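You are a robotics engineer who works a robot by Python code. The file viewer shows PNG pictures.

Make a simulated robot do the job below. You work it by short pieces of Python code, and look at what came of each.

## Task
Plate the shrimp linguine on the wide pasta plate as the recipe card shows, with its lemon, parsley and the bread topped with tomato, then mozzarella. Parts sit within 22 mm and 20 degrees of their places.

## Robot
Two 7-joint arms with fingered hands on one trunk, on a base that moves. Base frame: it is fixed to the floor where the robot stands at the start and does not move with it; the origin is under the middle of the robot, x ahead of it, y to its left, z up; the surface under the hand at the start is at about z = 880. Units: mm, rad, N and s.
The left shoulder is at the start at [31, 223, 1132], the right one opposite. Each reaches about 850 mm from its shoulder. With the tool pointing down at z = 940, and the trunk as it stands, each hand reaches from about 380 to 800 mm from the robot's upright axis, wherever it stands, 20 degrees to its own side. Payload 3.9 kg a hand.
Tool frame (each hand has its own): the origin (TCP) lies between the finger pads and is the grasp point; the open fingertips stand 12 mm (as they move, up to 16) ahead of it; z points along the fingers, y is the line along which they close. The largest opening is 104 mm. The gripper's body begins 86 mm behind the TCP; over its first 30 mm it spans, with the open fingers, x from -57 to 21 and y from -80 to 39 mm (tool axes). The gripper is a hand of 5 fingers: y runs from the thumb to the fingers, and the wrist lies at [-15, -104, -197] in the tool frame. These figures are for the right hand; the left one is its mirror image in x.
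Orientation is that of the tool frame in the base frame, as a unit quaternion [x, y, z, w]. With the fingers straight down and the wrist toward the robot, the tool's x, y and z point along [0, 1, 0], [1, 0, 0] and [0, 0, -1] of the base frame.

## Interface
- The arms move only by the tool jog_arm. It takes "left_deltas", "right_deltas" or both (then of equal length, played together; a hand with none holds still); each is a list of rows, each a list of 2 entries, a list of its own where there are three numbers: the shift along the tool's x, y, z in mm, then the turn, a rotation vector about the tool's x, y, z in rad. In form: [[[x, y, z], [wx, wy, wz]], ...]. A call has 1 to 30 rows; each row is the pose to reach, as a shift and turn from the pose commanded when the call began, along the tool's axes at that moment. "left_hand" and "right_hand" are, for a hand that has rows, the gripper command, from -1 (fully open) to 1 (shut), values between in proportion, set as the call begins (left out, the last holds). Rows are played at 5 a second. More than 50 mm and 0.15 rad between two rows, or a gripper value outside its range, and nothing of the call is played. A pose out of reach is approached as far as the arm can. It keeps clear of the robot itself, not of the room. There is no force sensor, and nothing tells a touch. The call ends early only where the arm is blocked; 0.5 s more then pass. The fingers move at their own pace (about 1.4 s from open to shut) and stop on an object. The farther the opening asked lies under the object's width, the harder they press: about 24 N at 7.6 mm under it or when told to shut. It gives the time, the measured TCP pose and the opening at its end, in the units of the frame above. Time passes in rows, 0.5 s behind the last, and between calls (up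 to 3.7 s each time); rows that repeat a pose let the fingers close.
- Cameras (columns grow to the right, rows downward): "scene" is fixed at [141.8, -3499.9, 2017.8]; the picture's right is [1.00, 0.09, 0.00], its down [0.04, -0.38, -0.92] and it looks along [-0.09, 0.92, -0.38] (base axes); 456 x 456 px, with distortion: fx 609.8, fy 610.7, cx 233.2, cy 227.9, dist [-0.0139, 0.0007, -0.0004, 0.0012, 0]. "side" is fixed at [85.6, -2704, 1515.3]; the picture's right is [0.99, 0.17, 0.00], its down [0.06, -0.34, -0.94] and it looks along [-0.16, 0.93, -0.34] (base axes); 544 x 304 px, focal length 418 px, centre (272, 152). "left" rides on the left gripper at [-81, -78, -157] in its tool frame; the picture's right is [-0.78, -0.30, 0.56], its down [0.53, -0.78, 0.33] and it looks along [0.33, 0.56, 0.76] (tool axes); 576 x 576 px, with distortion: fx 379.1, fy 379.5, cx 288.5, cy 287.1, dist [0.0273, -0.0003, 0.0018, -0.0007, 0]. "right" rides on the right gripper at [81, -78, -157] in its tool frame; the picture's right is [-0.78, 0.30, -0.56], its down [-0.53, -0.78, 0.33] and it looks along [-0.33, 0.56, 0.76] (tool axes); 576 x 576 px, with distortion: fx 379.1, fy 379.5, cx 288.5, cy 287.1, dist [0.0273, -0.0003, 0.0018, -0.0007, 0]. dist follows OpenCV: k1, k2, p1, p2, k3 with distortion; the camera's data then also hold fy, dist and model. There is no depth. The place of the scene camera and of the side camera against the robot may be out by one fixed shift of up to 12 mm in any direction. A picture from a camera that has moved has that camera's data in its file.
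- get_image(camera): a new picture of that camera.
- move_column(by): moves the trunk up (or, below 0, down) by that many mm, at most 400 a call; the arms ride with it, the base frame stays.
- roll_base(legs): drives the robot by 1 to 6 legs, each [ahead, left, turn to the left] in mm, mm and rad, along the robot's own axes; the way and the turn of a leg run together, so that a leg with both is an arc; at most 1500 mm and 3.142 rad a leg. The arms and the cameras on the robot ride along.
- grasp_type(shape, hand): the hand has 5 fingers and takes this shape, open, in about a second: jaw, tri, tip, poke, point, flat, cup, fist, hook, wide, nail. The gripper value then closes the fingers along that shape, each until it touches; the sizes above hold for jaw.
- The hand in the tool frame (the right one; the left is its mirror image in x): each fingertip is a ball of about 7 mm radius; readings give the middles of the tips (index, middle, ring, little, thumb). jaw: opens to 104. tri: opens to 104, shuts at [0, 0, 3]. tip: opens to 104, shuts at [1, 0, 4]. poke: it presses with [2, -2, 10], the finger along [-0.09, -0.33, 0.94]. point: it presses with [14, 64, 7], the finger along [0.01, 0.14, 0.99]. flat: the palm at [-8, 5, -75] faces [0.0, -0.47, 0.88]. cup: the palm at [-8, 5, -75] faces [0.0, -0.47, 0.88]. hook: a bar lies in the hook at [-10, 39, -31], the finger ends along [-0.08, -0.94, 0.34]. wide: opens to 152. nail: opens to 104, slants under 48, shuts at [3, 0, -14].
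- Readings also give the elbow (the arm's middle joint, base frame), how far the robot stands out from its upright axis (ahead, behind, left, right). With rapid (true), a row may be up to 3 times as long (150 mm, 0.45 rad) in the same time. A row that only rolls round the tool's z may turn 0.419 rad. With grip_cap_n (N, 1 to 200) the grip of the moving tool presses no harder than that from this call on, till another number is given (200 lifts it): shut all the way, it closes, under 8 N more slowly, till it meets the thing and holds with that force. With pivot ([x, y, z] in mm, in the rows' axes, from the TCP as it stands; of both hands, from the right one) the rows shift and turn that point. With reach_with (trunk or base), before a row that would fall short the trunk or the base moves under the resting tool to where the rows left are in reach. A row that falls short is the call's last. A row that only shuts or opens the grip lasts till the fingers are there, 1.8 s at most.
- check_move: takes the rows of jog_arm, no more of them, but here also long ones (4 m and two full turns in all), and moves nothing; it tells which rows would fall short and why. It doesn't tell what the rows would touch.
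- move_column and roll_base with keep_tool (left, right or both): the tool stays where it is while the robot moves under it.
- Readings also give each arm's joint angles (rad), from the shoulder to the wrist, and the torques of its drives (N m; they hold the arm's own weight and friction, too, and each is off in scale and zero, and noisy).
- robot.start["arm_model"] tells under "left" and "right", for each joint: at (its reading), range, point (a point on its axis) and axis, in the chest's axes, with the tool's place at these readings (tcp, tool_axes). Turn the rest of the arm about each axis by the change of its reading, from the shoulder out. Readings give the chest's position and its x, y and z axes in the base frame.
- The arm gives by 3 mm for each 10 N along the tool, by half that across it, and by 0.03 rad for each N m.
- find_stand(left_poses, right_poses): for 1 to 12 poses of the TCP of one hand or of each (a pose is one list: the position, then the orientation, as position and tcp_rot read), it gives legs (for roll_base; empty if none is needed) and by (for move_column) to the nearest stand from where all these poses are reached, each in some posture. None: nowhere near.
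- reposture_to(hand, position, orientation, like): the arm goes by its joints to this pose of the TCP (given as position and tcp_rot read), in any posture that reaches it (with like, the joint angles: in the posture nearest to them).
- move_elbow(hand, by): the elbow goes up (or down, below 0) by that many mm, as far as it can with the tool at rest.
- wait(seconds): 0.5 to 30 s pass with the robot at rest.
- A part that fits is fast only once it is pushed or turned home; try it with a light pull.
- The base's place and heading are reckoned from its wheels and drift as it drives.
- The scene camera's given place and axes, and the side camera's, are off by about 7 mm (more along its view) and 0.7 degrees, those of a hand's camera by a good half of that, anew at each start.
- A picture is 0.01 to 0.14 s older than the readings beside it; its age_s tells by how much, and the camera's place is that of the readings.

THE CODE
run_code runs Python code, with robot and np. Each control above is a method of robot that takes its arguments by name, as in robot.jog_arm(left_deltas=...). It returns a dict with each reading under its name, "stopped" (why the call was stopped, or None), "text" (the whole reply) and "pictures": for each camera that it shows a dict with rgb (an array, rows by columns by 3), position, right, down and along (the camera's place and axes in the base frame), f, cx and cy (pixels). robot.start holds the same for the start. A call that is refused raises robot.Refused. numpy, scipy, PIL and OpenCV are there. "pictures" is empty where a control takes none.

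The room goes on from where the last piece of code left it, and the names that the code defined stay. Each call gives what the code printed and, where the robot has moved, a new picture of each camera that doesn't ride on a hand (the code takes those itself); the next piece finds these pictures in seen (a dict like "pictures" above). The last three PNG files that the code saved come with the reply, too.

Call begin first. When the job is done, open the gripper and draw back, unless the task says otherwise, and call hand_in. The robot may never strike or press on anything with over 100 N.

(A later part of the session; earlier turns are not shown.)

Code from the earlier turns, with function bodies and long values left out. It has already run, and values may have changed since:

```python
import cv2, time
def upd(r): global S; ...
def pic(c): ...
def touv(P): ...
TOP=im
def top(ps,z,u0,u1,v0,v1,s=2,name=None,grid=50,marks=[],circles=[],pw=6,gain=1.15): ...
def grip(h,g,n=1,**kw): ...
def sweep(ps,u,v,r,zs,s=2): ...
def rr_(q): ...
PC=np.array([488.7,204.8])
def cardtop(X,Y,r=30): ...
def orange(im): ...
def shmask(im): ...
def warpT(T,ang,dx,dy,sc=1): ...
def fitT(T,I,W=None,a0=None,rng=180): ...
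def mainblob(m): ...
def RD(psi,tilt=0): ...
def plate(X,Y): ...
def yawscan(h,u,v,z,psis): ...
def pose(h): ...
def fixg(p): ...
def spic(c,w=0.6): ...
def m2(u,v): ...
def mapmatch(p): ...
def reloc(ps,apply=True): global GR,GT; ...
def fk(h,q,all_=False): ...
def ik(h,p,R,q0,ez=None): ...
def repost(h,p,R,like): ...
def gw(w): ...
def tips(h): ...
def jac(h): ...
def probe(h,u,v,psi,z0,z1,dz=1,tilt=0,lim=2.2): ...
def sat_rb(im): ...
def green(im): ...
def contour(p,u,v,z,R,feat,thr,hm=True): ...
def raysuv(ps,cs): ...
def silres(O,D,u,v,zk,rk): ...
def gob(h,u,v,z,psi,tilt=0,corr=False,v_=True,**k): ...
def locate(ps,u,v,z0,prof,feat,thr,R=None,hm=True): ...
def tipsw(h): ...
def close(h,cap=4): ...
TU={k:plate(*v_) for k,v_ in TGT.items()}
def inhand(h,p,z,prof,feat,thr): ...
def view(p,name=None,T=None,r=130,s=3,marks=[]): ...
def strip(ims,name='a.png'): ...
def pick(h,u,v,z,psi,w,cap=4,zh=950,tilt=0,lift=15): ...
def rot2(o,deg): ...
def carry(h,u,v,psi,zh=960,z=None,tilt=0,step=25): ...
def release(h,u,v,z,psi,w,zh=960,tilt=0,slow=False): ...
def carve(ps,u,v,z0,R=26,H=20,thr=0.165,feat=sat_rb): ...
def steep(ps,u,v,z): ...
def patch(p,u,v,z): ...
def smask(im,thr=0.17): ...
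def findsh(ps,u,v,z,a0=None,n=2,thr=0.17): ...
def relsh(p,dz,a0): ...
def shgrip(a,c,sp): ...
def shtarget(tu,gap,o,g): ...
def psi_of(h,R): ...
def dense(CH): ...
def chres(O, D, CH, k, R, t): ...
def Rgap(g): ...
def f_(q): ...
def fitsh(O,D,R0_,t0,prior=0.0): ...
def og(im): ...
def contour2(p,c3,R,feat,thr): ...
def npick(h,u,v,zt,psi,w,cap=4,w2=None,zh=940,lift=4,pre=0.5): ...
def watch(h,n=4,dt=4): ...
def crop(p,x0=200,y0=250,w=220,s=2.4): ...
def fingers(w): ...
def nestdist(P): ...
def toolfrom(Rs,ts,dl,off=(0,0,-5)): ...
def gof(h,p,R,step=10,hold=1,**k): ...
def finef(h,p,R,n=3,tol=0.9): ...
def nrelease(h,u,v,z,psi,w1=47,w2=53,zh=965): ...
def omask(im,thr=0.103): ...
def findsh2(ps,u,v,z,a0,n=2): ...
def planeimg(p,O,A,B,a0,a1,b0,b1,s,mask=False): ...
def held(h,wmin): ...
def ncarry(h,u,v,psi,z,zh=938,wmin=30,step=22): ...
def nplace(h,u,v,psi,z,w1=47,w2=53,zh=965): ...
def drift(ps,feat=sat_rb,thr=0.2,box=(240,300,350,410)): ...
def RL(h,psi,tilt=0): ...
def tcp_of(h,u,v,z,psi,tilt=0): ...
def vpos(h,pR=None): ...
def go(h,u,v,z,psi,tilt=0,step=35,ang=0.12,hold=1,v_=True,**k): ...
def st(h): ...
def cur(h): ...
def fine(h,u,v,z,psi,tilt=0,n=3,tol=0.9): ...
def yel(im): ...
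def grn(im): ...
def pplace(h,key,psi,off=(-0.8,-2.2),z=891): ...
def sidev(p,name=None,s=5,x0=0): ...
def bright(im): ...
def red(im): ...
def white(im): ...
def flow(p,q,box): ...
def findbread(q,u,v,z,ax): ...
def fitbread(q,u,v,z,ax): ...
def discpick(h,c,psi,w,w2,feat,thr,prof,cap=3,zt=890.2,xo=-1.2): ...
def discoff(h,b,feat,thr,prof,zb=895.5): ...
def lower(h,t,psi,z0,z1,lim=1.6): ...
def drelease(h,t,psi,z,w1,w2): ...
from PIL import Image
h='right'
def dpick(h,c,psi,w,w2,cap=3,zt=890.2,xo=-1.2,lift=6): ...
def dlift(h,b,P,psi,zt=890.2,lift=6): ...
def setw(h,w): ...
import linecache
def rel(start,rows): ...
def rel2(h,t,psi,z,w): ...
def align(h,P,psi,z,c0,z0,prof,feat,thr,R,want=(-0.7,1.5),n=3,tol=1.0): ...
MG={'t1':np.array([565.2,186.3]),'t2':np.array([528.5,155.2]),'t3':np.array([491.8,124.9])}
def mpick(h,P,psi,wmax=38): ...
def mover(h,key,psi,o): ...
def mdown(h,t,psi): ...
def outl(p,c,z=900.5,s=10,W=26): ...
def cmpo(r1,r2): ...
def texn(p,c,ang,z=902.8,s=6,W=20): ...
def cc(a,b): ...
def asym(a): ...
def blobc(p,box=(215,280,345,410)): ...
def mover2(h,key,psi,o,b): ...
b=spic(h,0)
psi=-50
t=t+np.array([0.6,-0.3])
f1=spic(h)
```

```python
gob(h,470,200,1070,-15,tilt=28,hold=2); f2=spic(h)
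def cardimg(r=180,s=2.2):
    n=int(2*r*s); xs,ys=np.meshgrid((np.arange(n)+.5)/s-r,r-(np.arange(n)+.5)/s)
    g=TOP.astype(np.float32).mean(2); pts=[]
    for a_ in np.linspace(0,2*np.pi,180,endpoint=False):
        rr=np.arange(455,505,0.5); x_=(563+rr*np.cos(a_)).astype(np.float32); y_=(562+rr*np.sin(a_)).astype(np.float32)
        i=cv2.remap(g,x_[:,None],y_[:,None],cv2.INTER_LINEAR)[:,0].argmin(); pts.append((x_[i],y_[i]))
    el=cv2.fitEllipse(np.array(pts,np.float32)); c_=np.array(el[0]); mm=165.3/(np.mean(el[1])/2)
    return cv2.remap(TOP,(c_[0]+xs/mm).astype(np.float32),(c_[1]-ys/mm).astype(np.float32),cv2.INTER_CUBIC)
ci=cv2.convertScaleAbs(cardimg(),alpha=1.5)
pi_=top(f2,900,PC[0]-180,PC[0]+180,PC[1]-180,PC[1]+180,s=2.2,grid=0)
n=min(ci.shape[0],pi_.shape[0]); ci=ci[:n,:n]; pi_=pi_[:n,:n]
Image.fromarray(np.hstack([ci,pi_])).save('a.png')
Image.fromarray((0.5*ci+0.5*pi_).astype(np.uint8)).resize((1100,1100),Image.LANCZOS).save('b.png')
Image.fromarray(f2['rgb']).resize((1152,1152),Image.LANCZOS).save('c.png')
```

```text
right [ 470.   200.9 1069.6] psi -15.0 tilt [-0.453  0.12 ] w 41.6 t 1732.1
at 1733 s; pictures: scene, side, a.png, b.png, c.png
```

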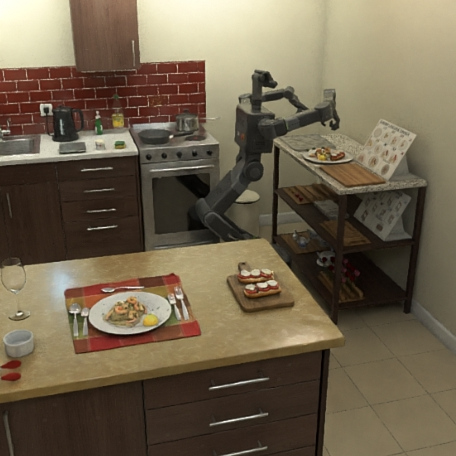

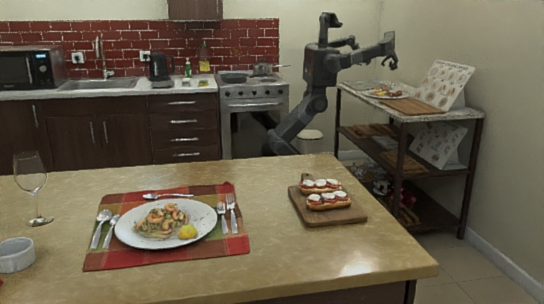

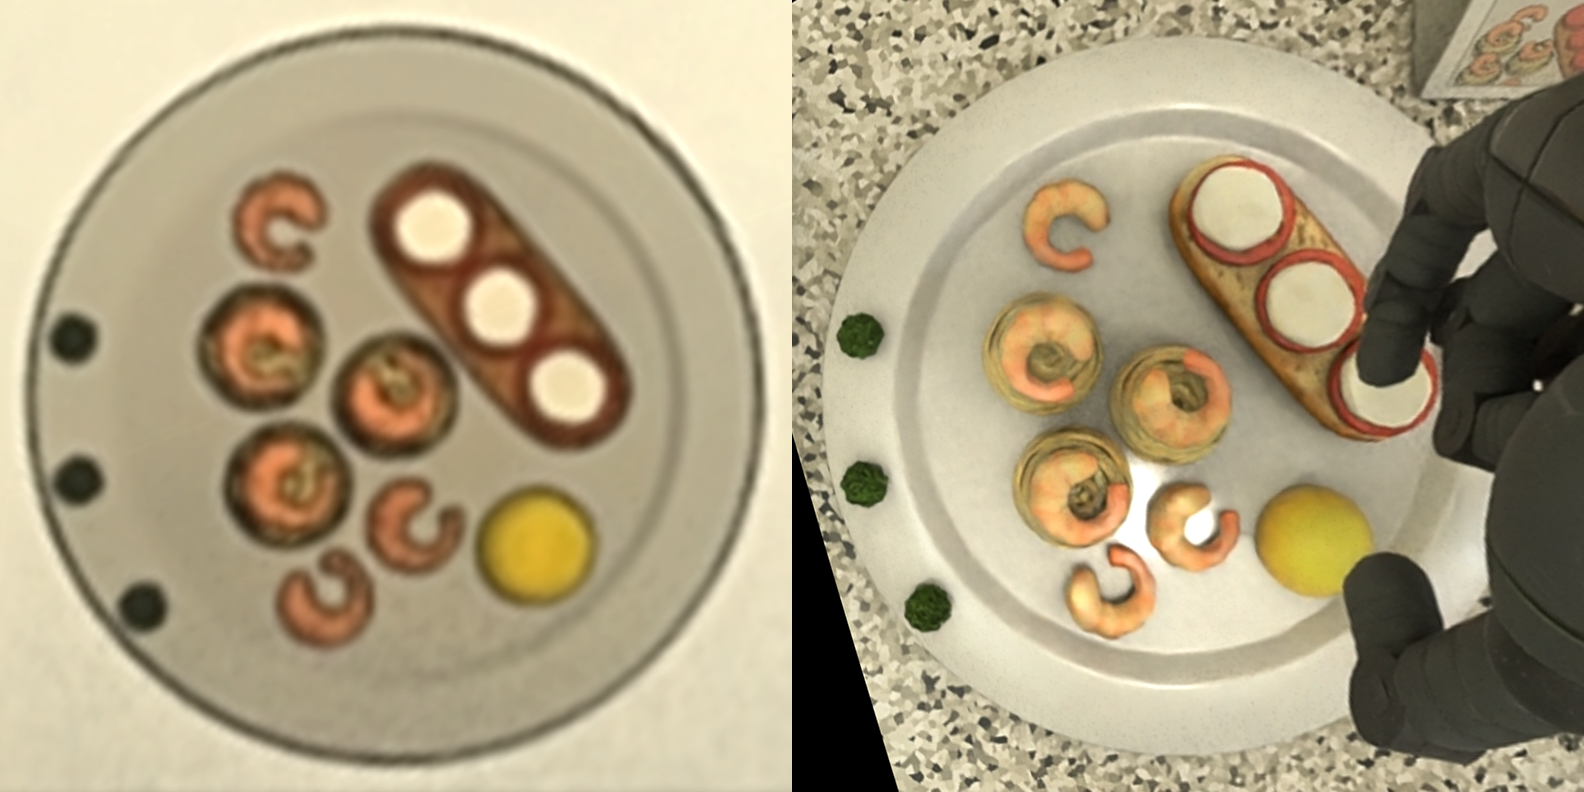

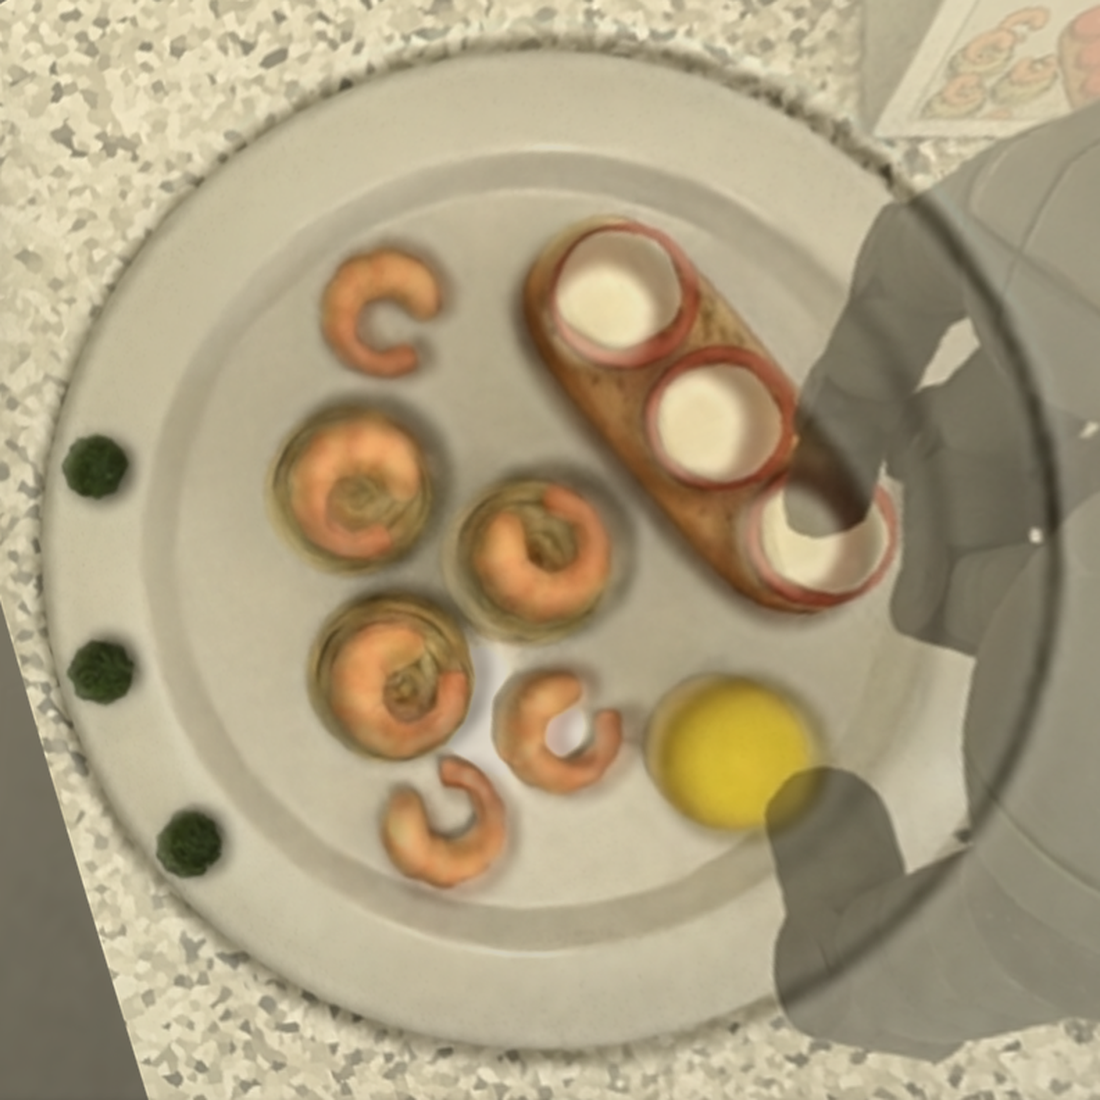

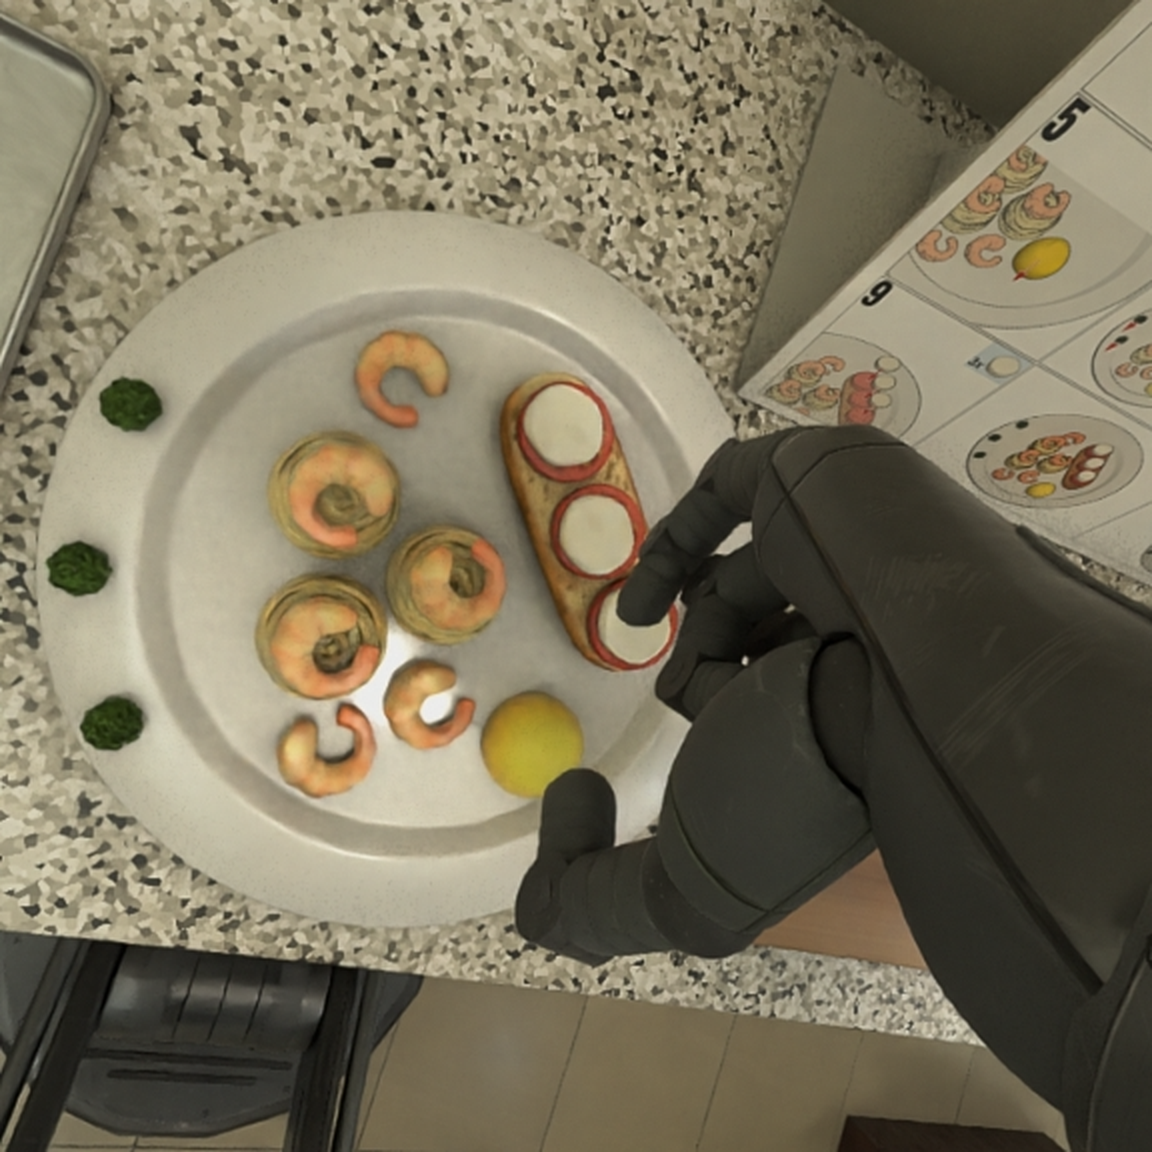

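```python
gob(h,470,130,1060,-15,tilt=28,hold=2); g0=spic(h); upd(robot.wait(seconds=20)); g1=spic(h,0)
print('bread',flow(g0,g1,(150,140,280,320)),'nests',flow(g0,g1,(20,170,180,340)),'lemon',flow(g0,g1,(150,320,240,400)))
gob('right',400,-110,1085,-20,tilt=10,hold=2)
grip('right',-1,8,grip_cap_n=200)
gob('left',400,530,1085,0,tilt=10,hold=2)
grip('left',-1,8,grip_cap_n=200)
st('left'); st('right')
pl=spic('left'); pr=spic('right',0)
Image.fromarray(np.hstack([g0['rgb'],g1['rgb']])).save('a.png')
Image.fromarray(np.hstack([pl['rgb'],pr['rgb']])).resize((1728,864),Image.LANCZOS).save('b.png')
s0=robot.start['pictures']['scene']['rgb']; s1=pic('scene')['rgb']
Image.fromarray(np.hstack([s0[50:330,180:456],s1[50:330,180:456]])).resize((1656,840),Image.LANCZOS).save('c.png')
```

```text
right [ 469.9  130.5 1060.6] psi -15.0 tilt [-0.453  0.12 ] w 41.6 t 1734.2
bread [ 0.6 -0. ] nests [ 0.  -0.1] lemon [0.1 0. ]
right [ 400.5 -109.1 1086.4] psi -20.1 tilt [-0.165  0.054] w 41.6 t 1757.1
left [ 400.4  530.8 1085.2] psi -0.1 tilt [-0.173 -0.008] w 31.3 t 1761.8
left [ 400.6  530.3 1085.2] psi -0.1 tilt [-0.173 -0.008] w 95.8 t 1768.3
right [ 400.4 -109.5 1086.2] psi -20.2 tilt [-0.165  0.056] w 99.3 t 1768.3
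at 1770 s; pictures: scene, side, a.png, b.png, c.png
```

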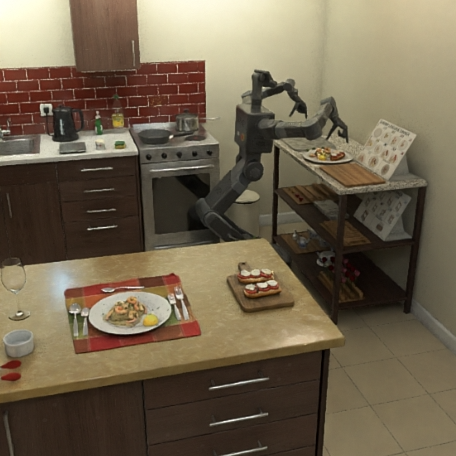

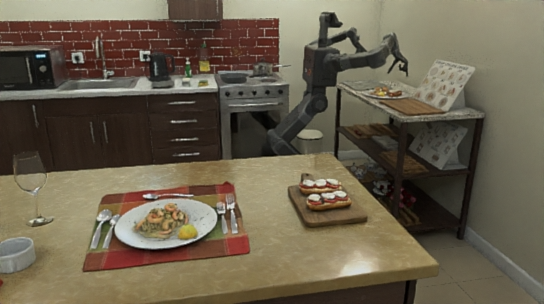

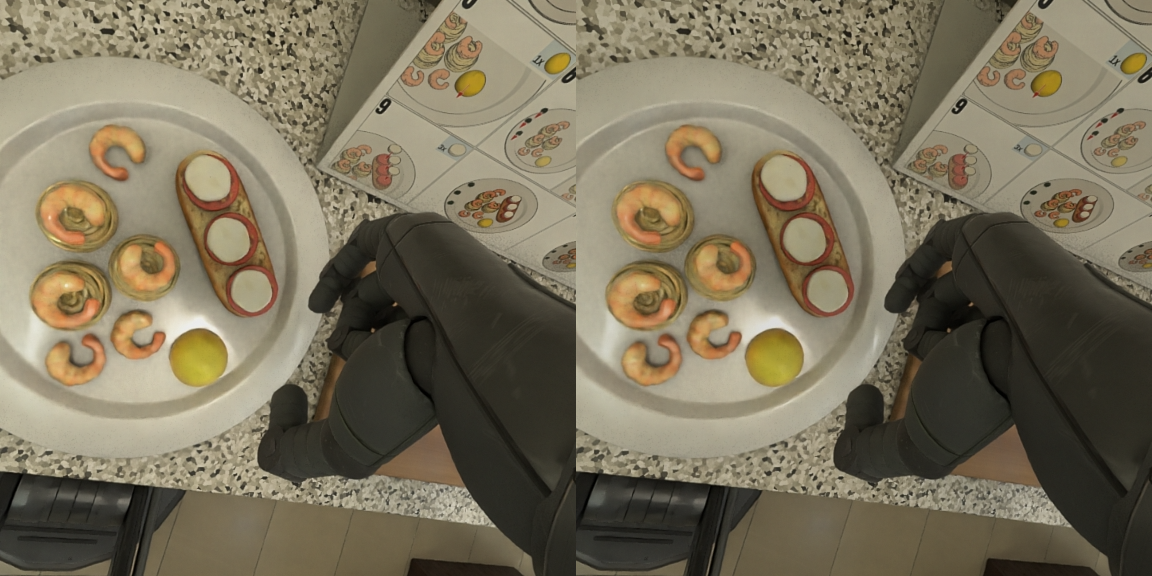

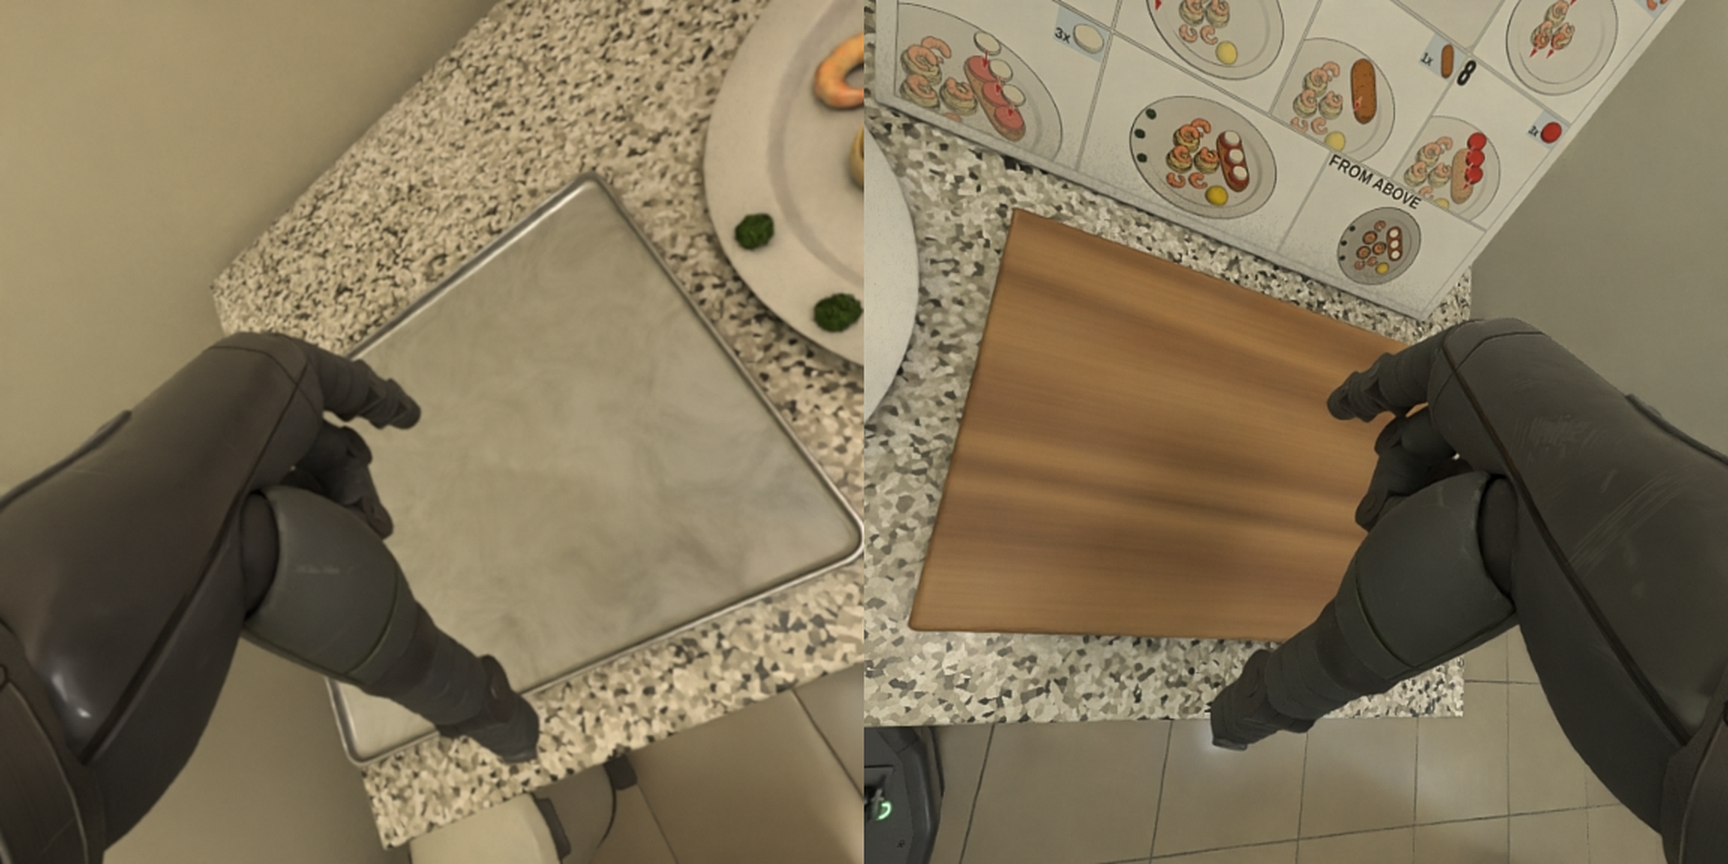

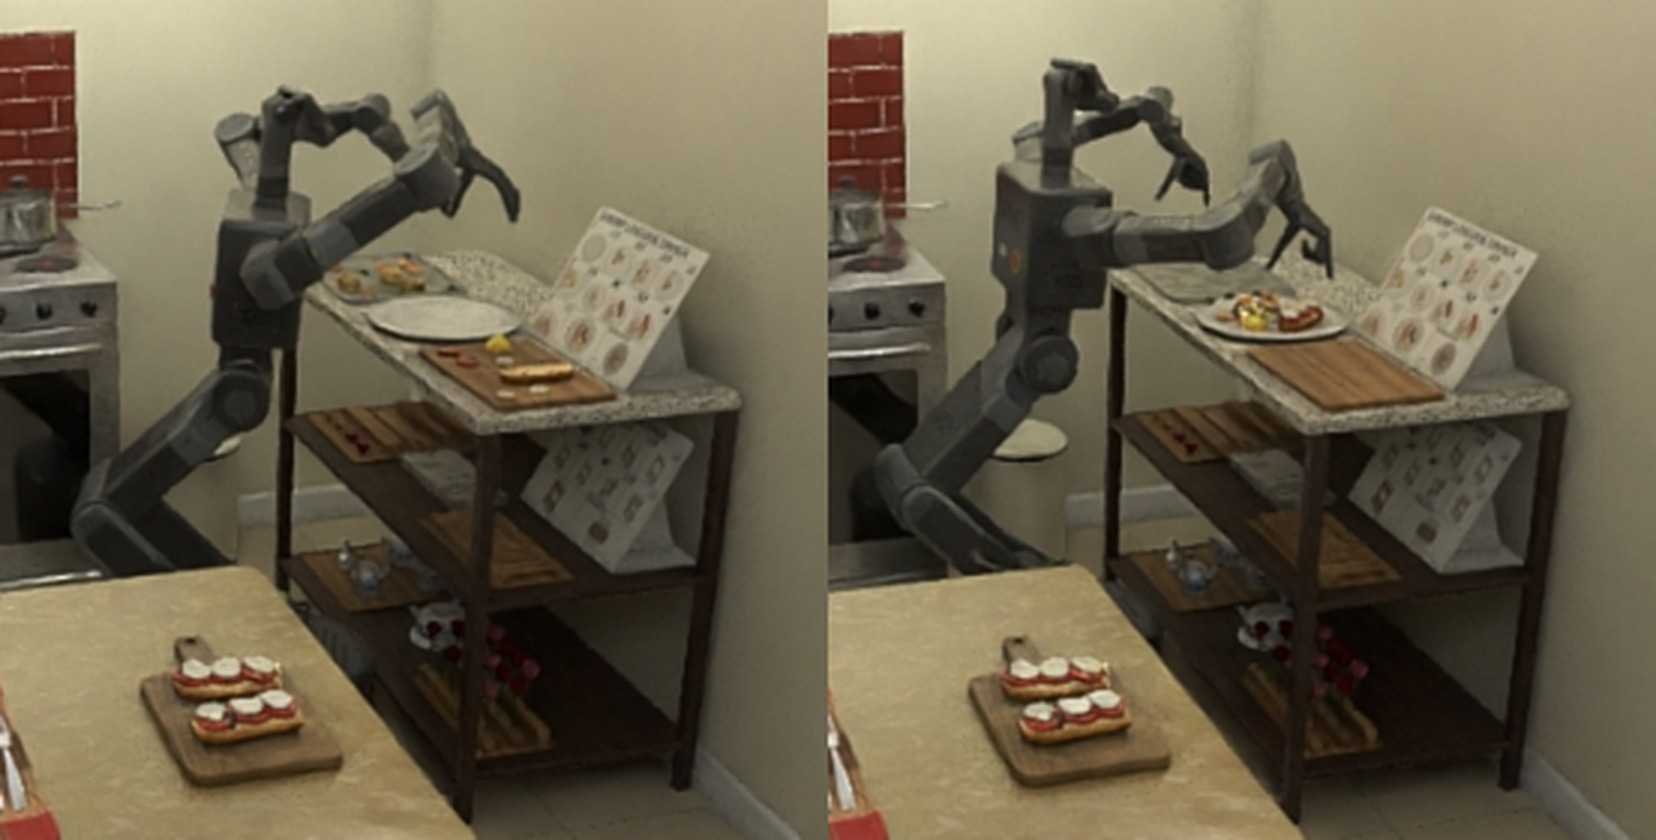

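```python
grip('right',gw(60),8)
gob('right',470,60,1060,-15,tilt=28,hold=0,v_=False)
gob('right',530,110,1000,-10,tilt=28,hold=2); G=[spic('right',1.5)]
for i in range(4):
    upd(robot.wait(seconds=15)); G.append(spic('right',0))
TT=[top(g_,920,455,605,85,225,s=4,grid=0,gain=1) for g_ in [g0,g1]+G]
def fl(A_,B_,c,r=26):
    x=int((225-c[1])*4); y=int((605-c[0])*4); k=int(r*4)
    a_=cv2.cvtColor(A_,cv2.COLOR_RGB2GRAY).astype(np.float32)[y-k:y+k,x-k:x+k]; b_=cv2.cvtColor(B_,cv2.COLOR_RGB2GRAY).astype(np.float32)[y-k:y+k,x-k:x+k]
    W_=np.eye(2,3,dtype=np.float32); cv2.findTransformECC(a_,b_,W_,cv2.MOTION_TRANSLATION); return (W_[:,2]/4).round(2)
print('g0-g1',[fl(TT[0],TT[1],MG[k]) for k in MG])
for T_ in TT[3:]: print([fl(TT[2],T_,MG[k]) for k in MG])
Image.fromarray(np.vstack([np.hstack([TT[0],TT[1],TT[2]]),np.hstack([TT[3],TT[5],TT[6]])])).save('a.png')
```

```text
right [530.3 109.3 999.2] psi -10.1 tilt [-0.463  0.078] w 60.0 t 1777.6
g0-g1 [array([0.07, 0.  ], dtype=float32), array([0.05, 0.03], dtype=float32), array([0.08, 0.03], dtype=float32)]
[array([ 0.03, -0.02], dtype=float32), array([ 0.03, -0.02], dtype=float32), array([ 0.02, -0.01], dtype=float32)]
[array([ 0.02, -0.01], dtype=float32), array([ 0.01, -0.01], dtype=float32), array([ 0.01, -0.  ], dtype=float32)]
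[array([ 0.01, -0.02], dtype=float32), array([ 0.02, -0.01], dtype=float32), array([ 0.01, -0.  ], dtype=float32)]
[array([ 0.02, -0.02], dtype=float32), array([ 0.03, -0.01], dtype=float32), array([ 0.01, -0.01], dtype=float32)]
at 1840 s; pictures: scene, side, a.png
```

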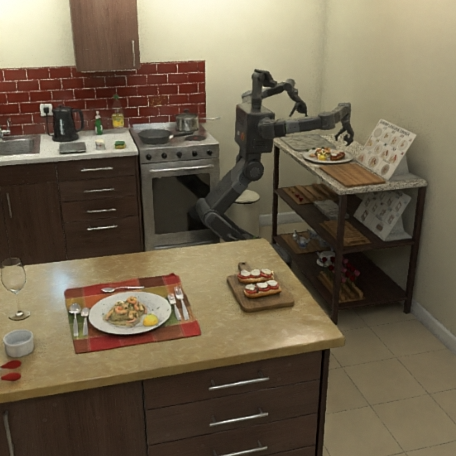

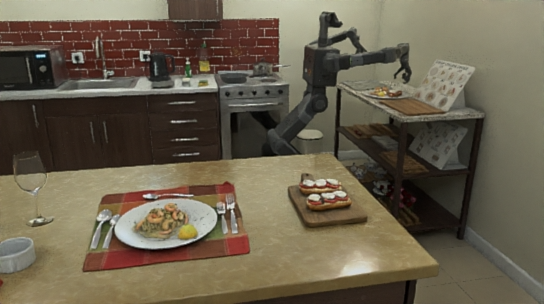

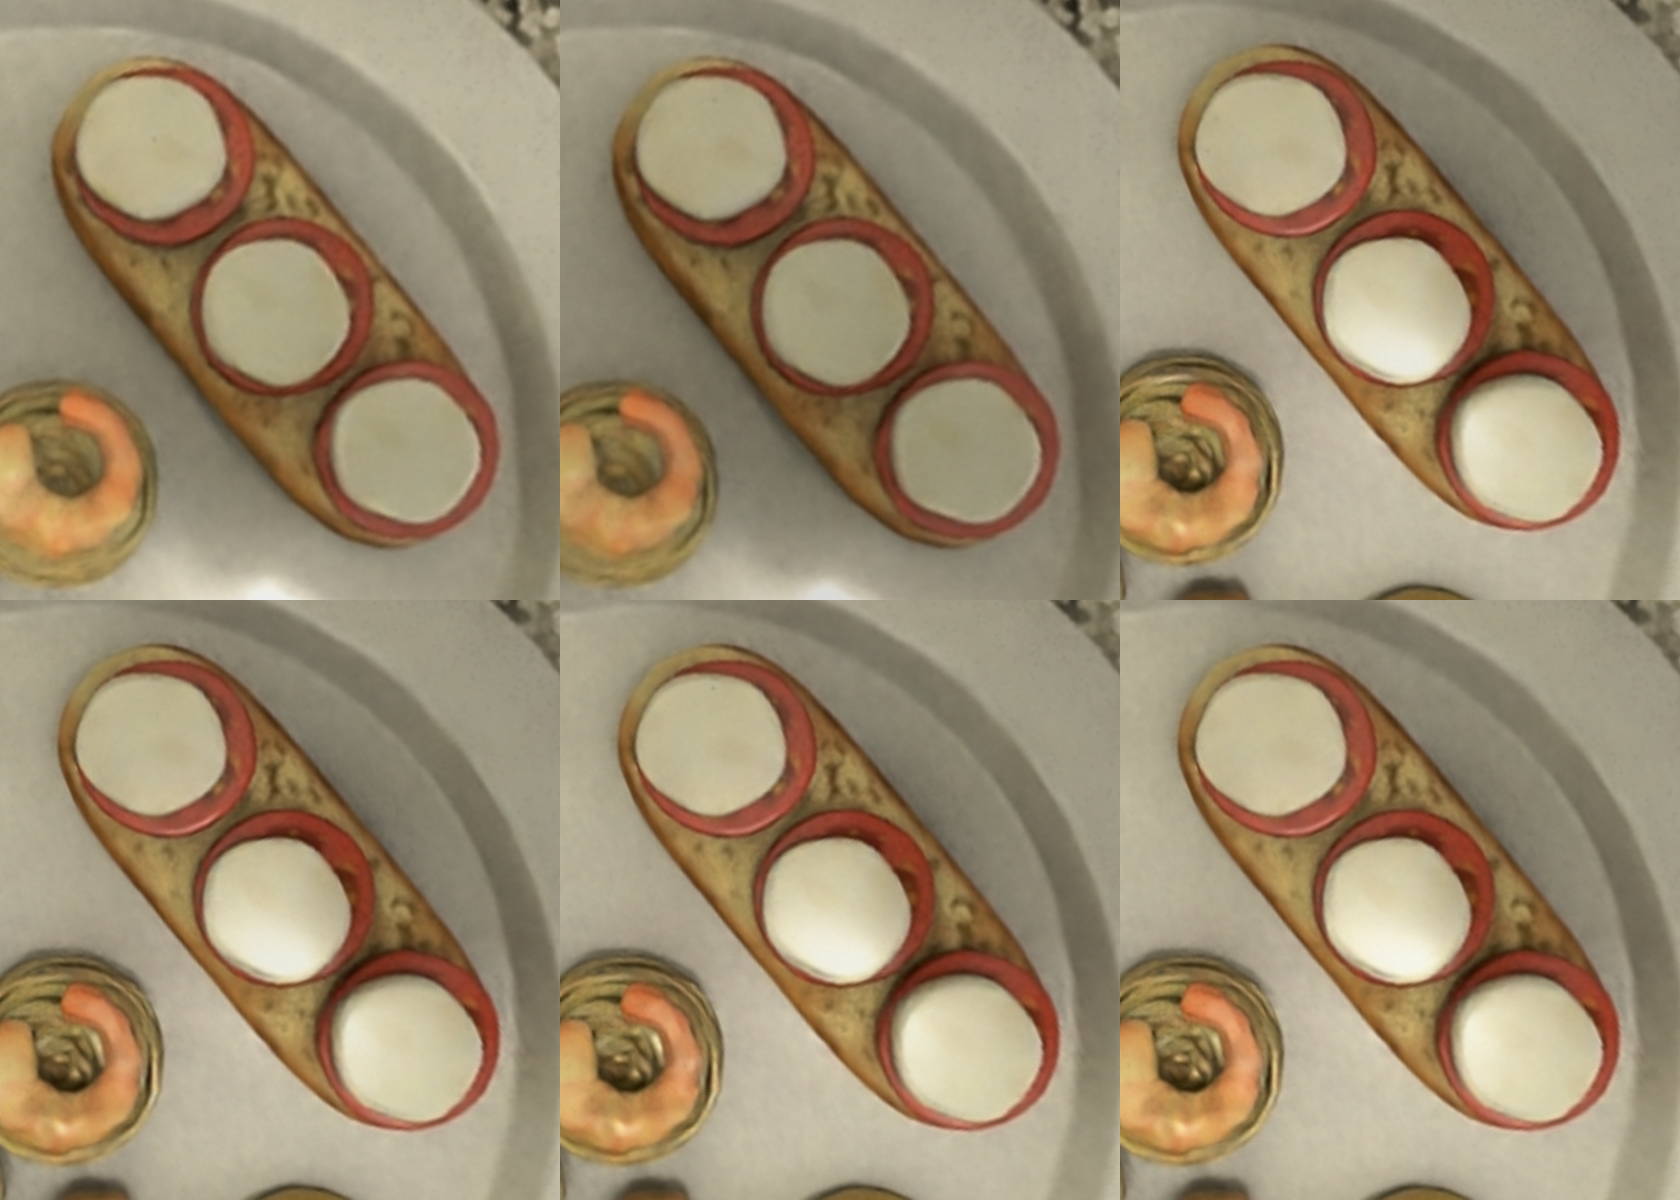

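```python
gob('right',480,50,1070,-15,tilt=20,hold=0,v_=False)
last=spic('right')
gob('right',390,-130,1095,-20,tilt=10,hold=2)
grip('right',-1,8); upd(robot.wait(seconds=2)); st('right'); st('left')
Image.fromarray(last['rgb']).resize((1000,1000),Image.LANCZOS).save('a.png')
```

```text
right [ 390.7 -127.6 1094.9] psi -19.9 tilt [-0.163  0.059] w 60.0 t 1845.4
right [ 390.  -129.1 1093.7] psi -19.9 tilt [-0.165  0.06 ] w 101.9 t 1850.1
left [ 400.5  529.6 1084.6] psi -0.1 tilt [-0.173 -0.008] w 95.8 t 1850.1
at 1850 s; pictures: scene, side, a.png
```

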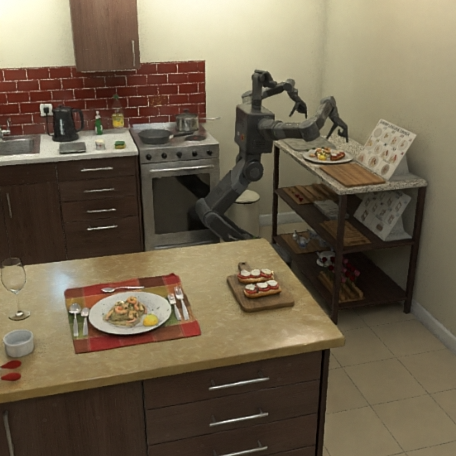

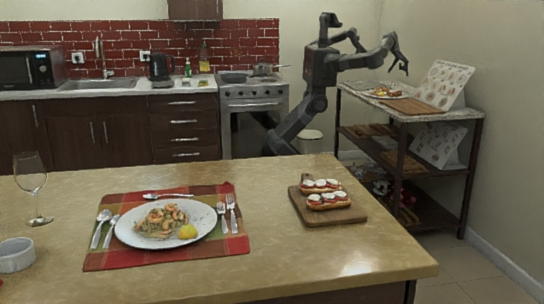

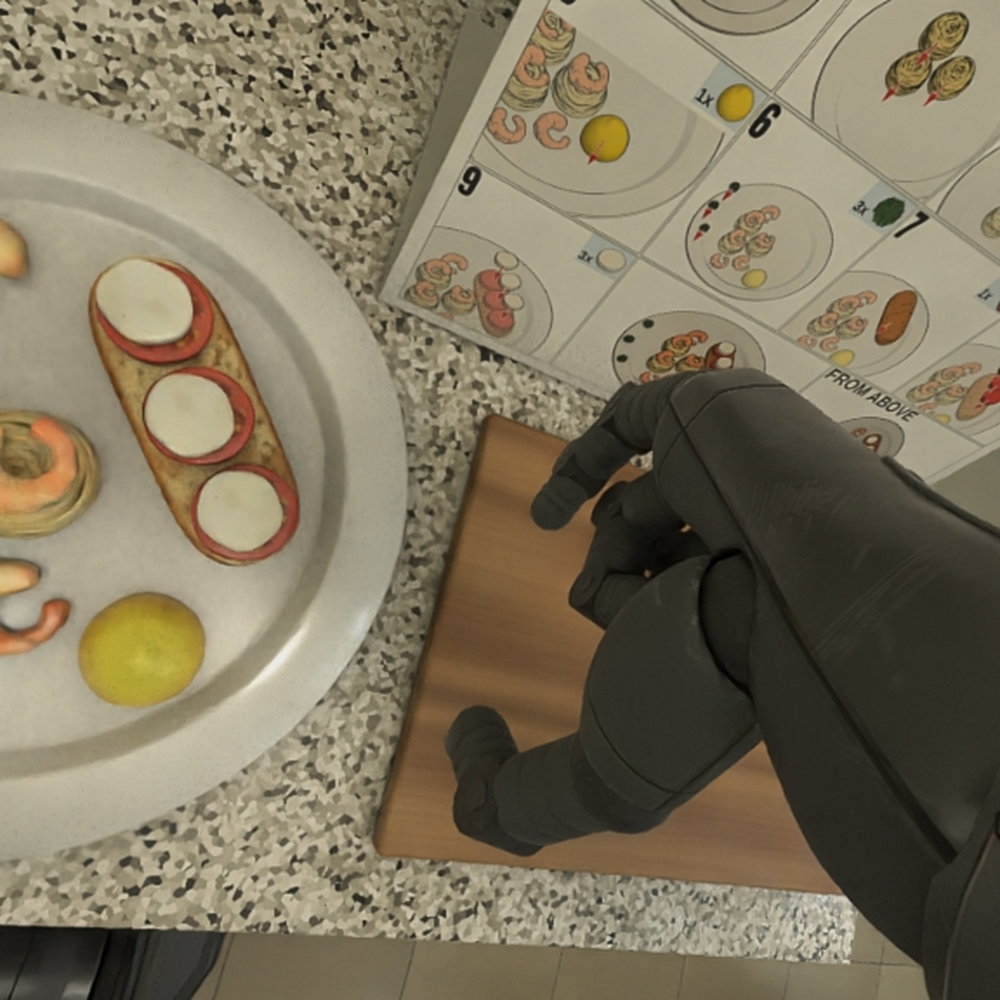

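Request:
hand_in()

```text
Handed in.
```

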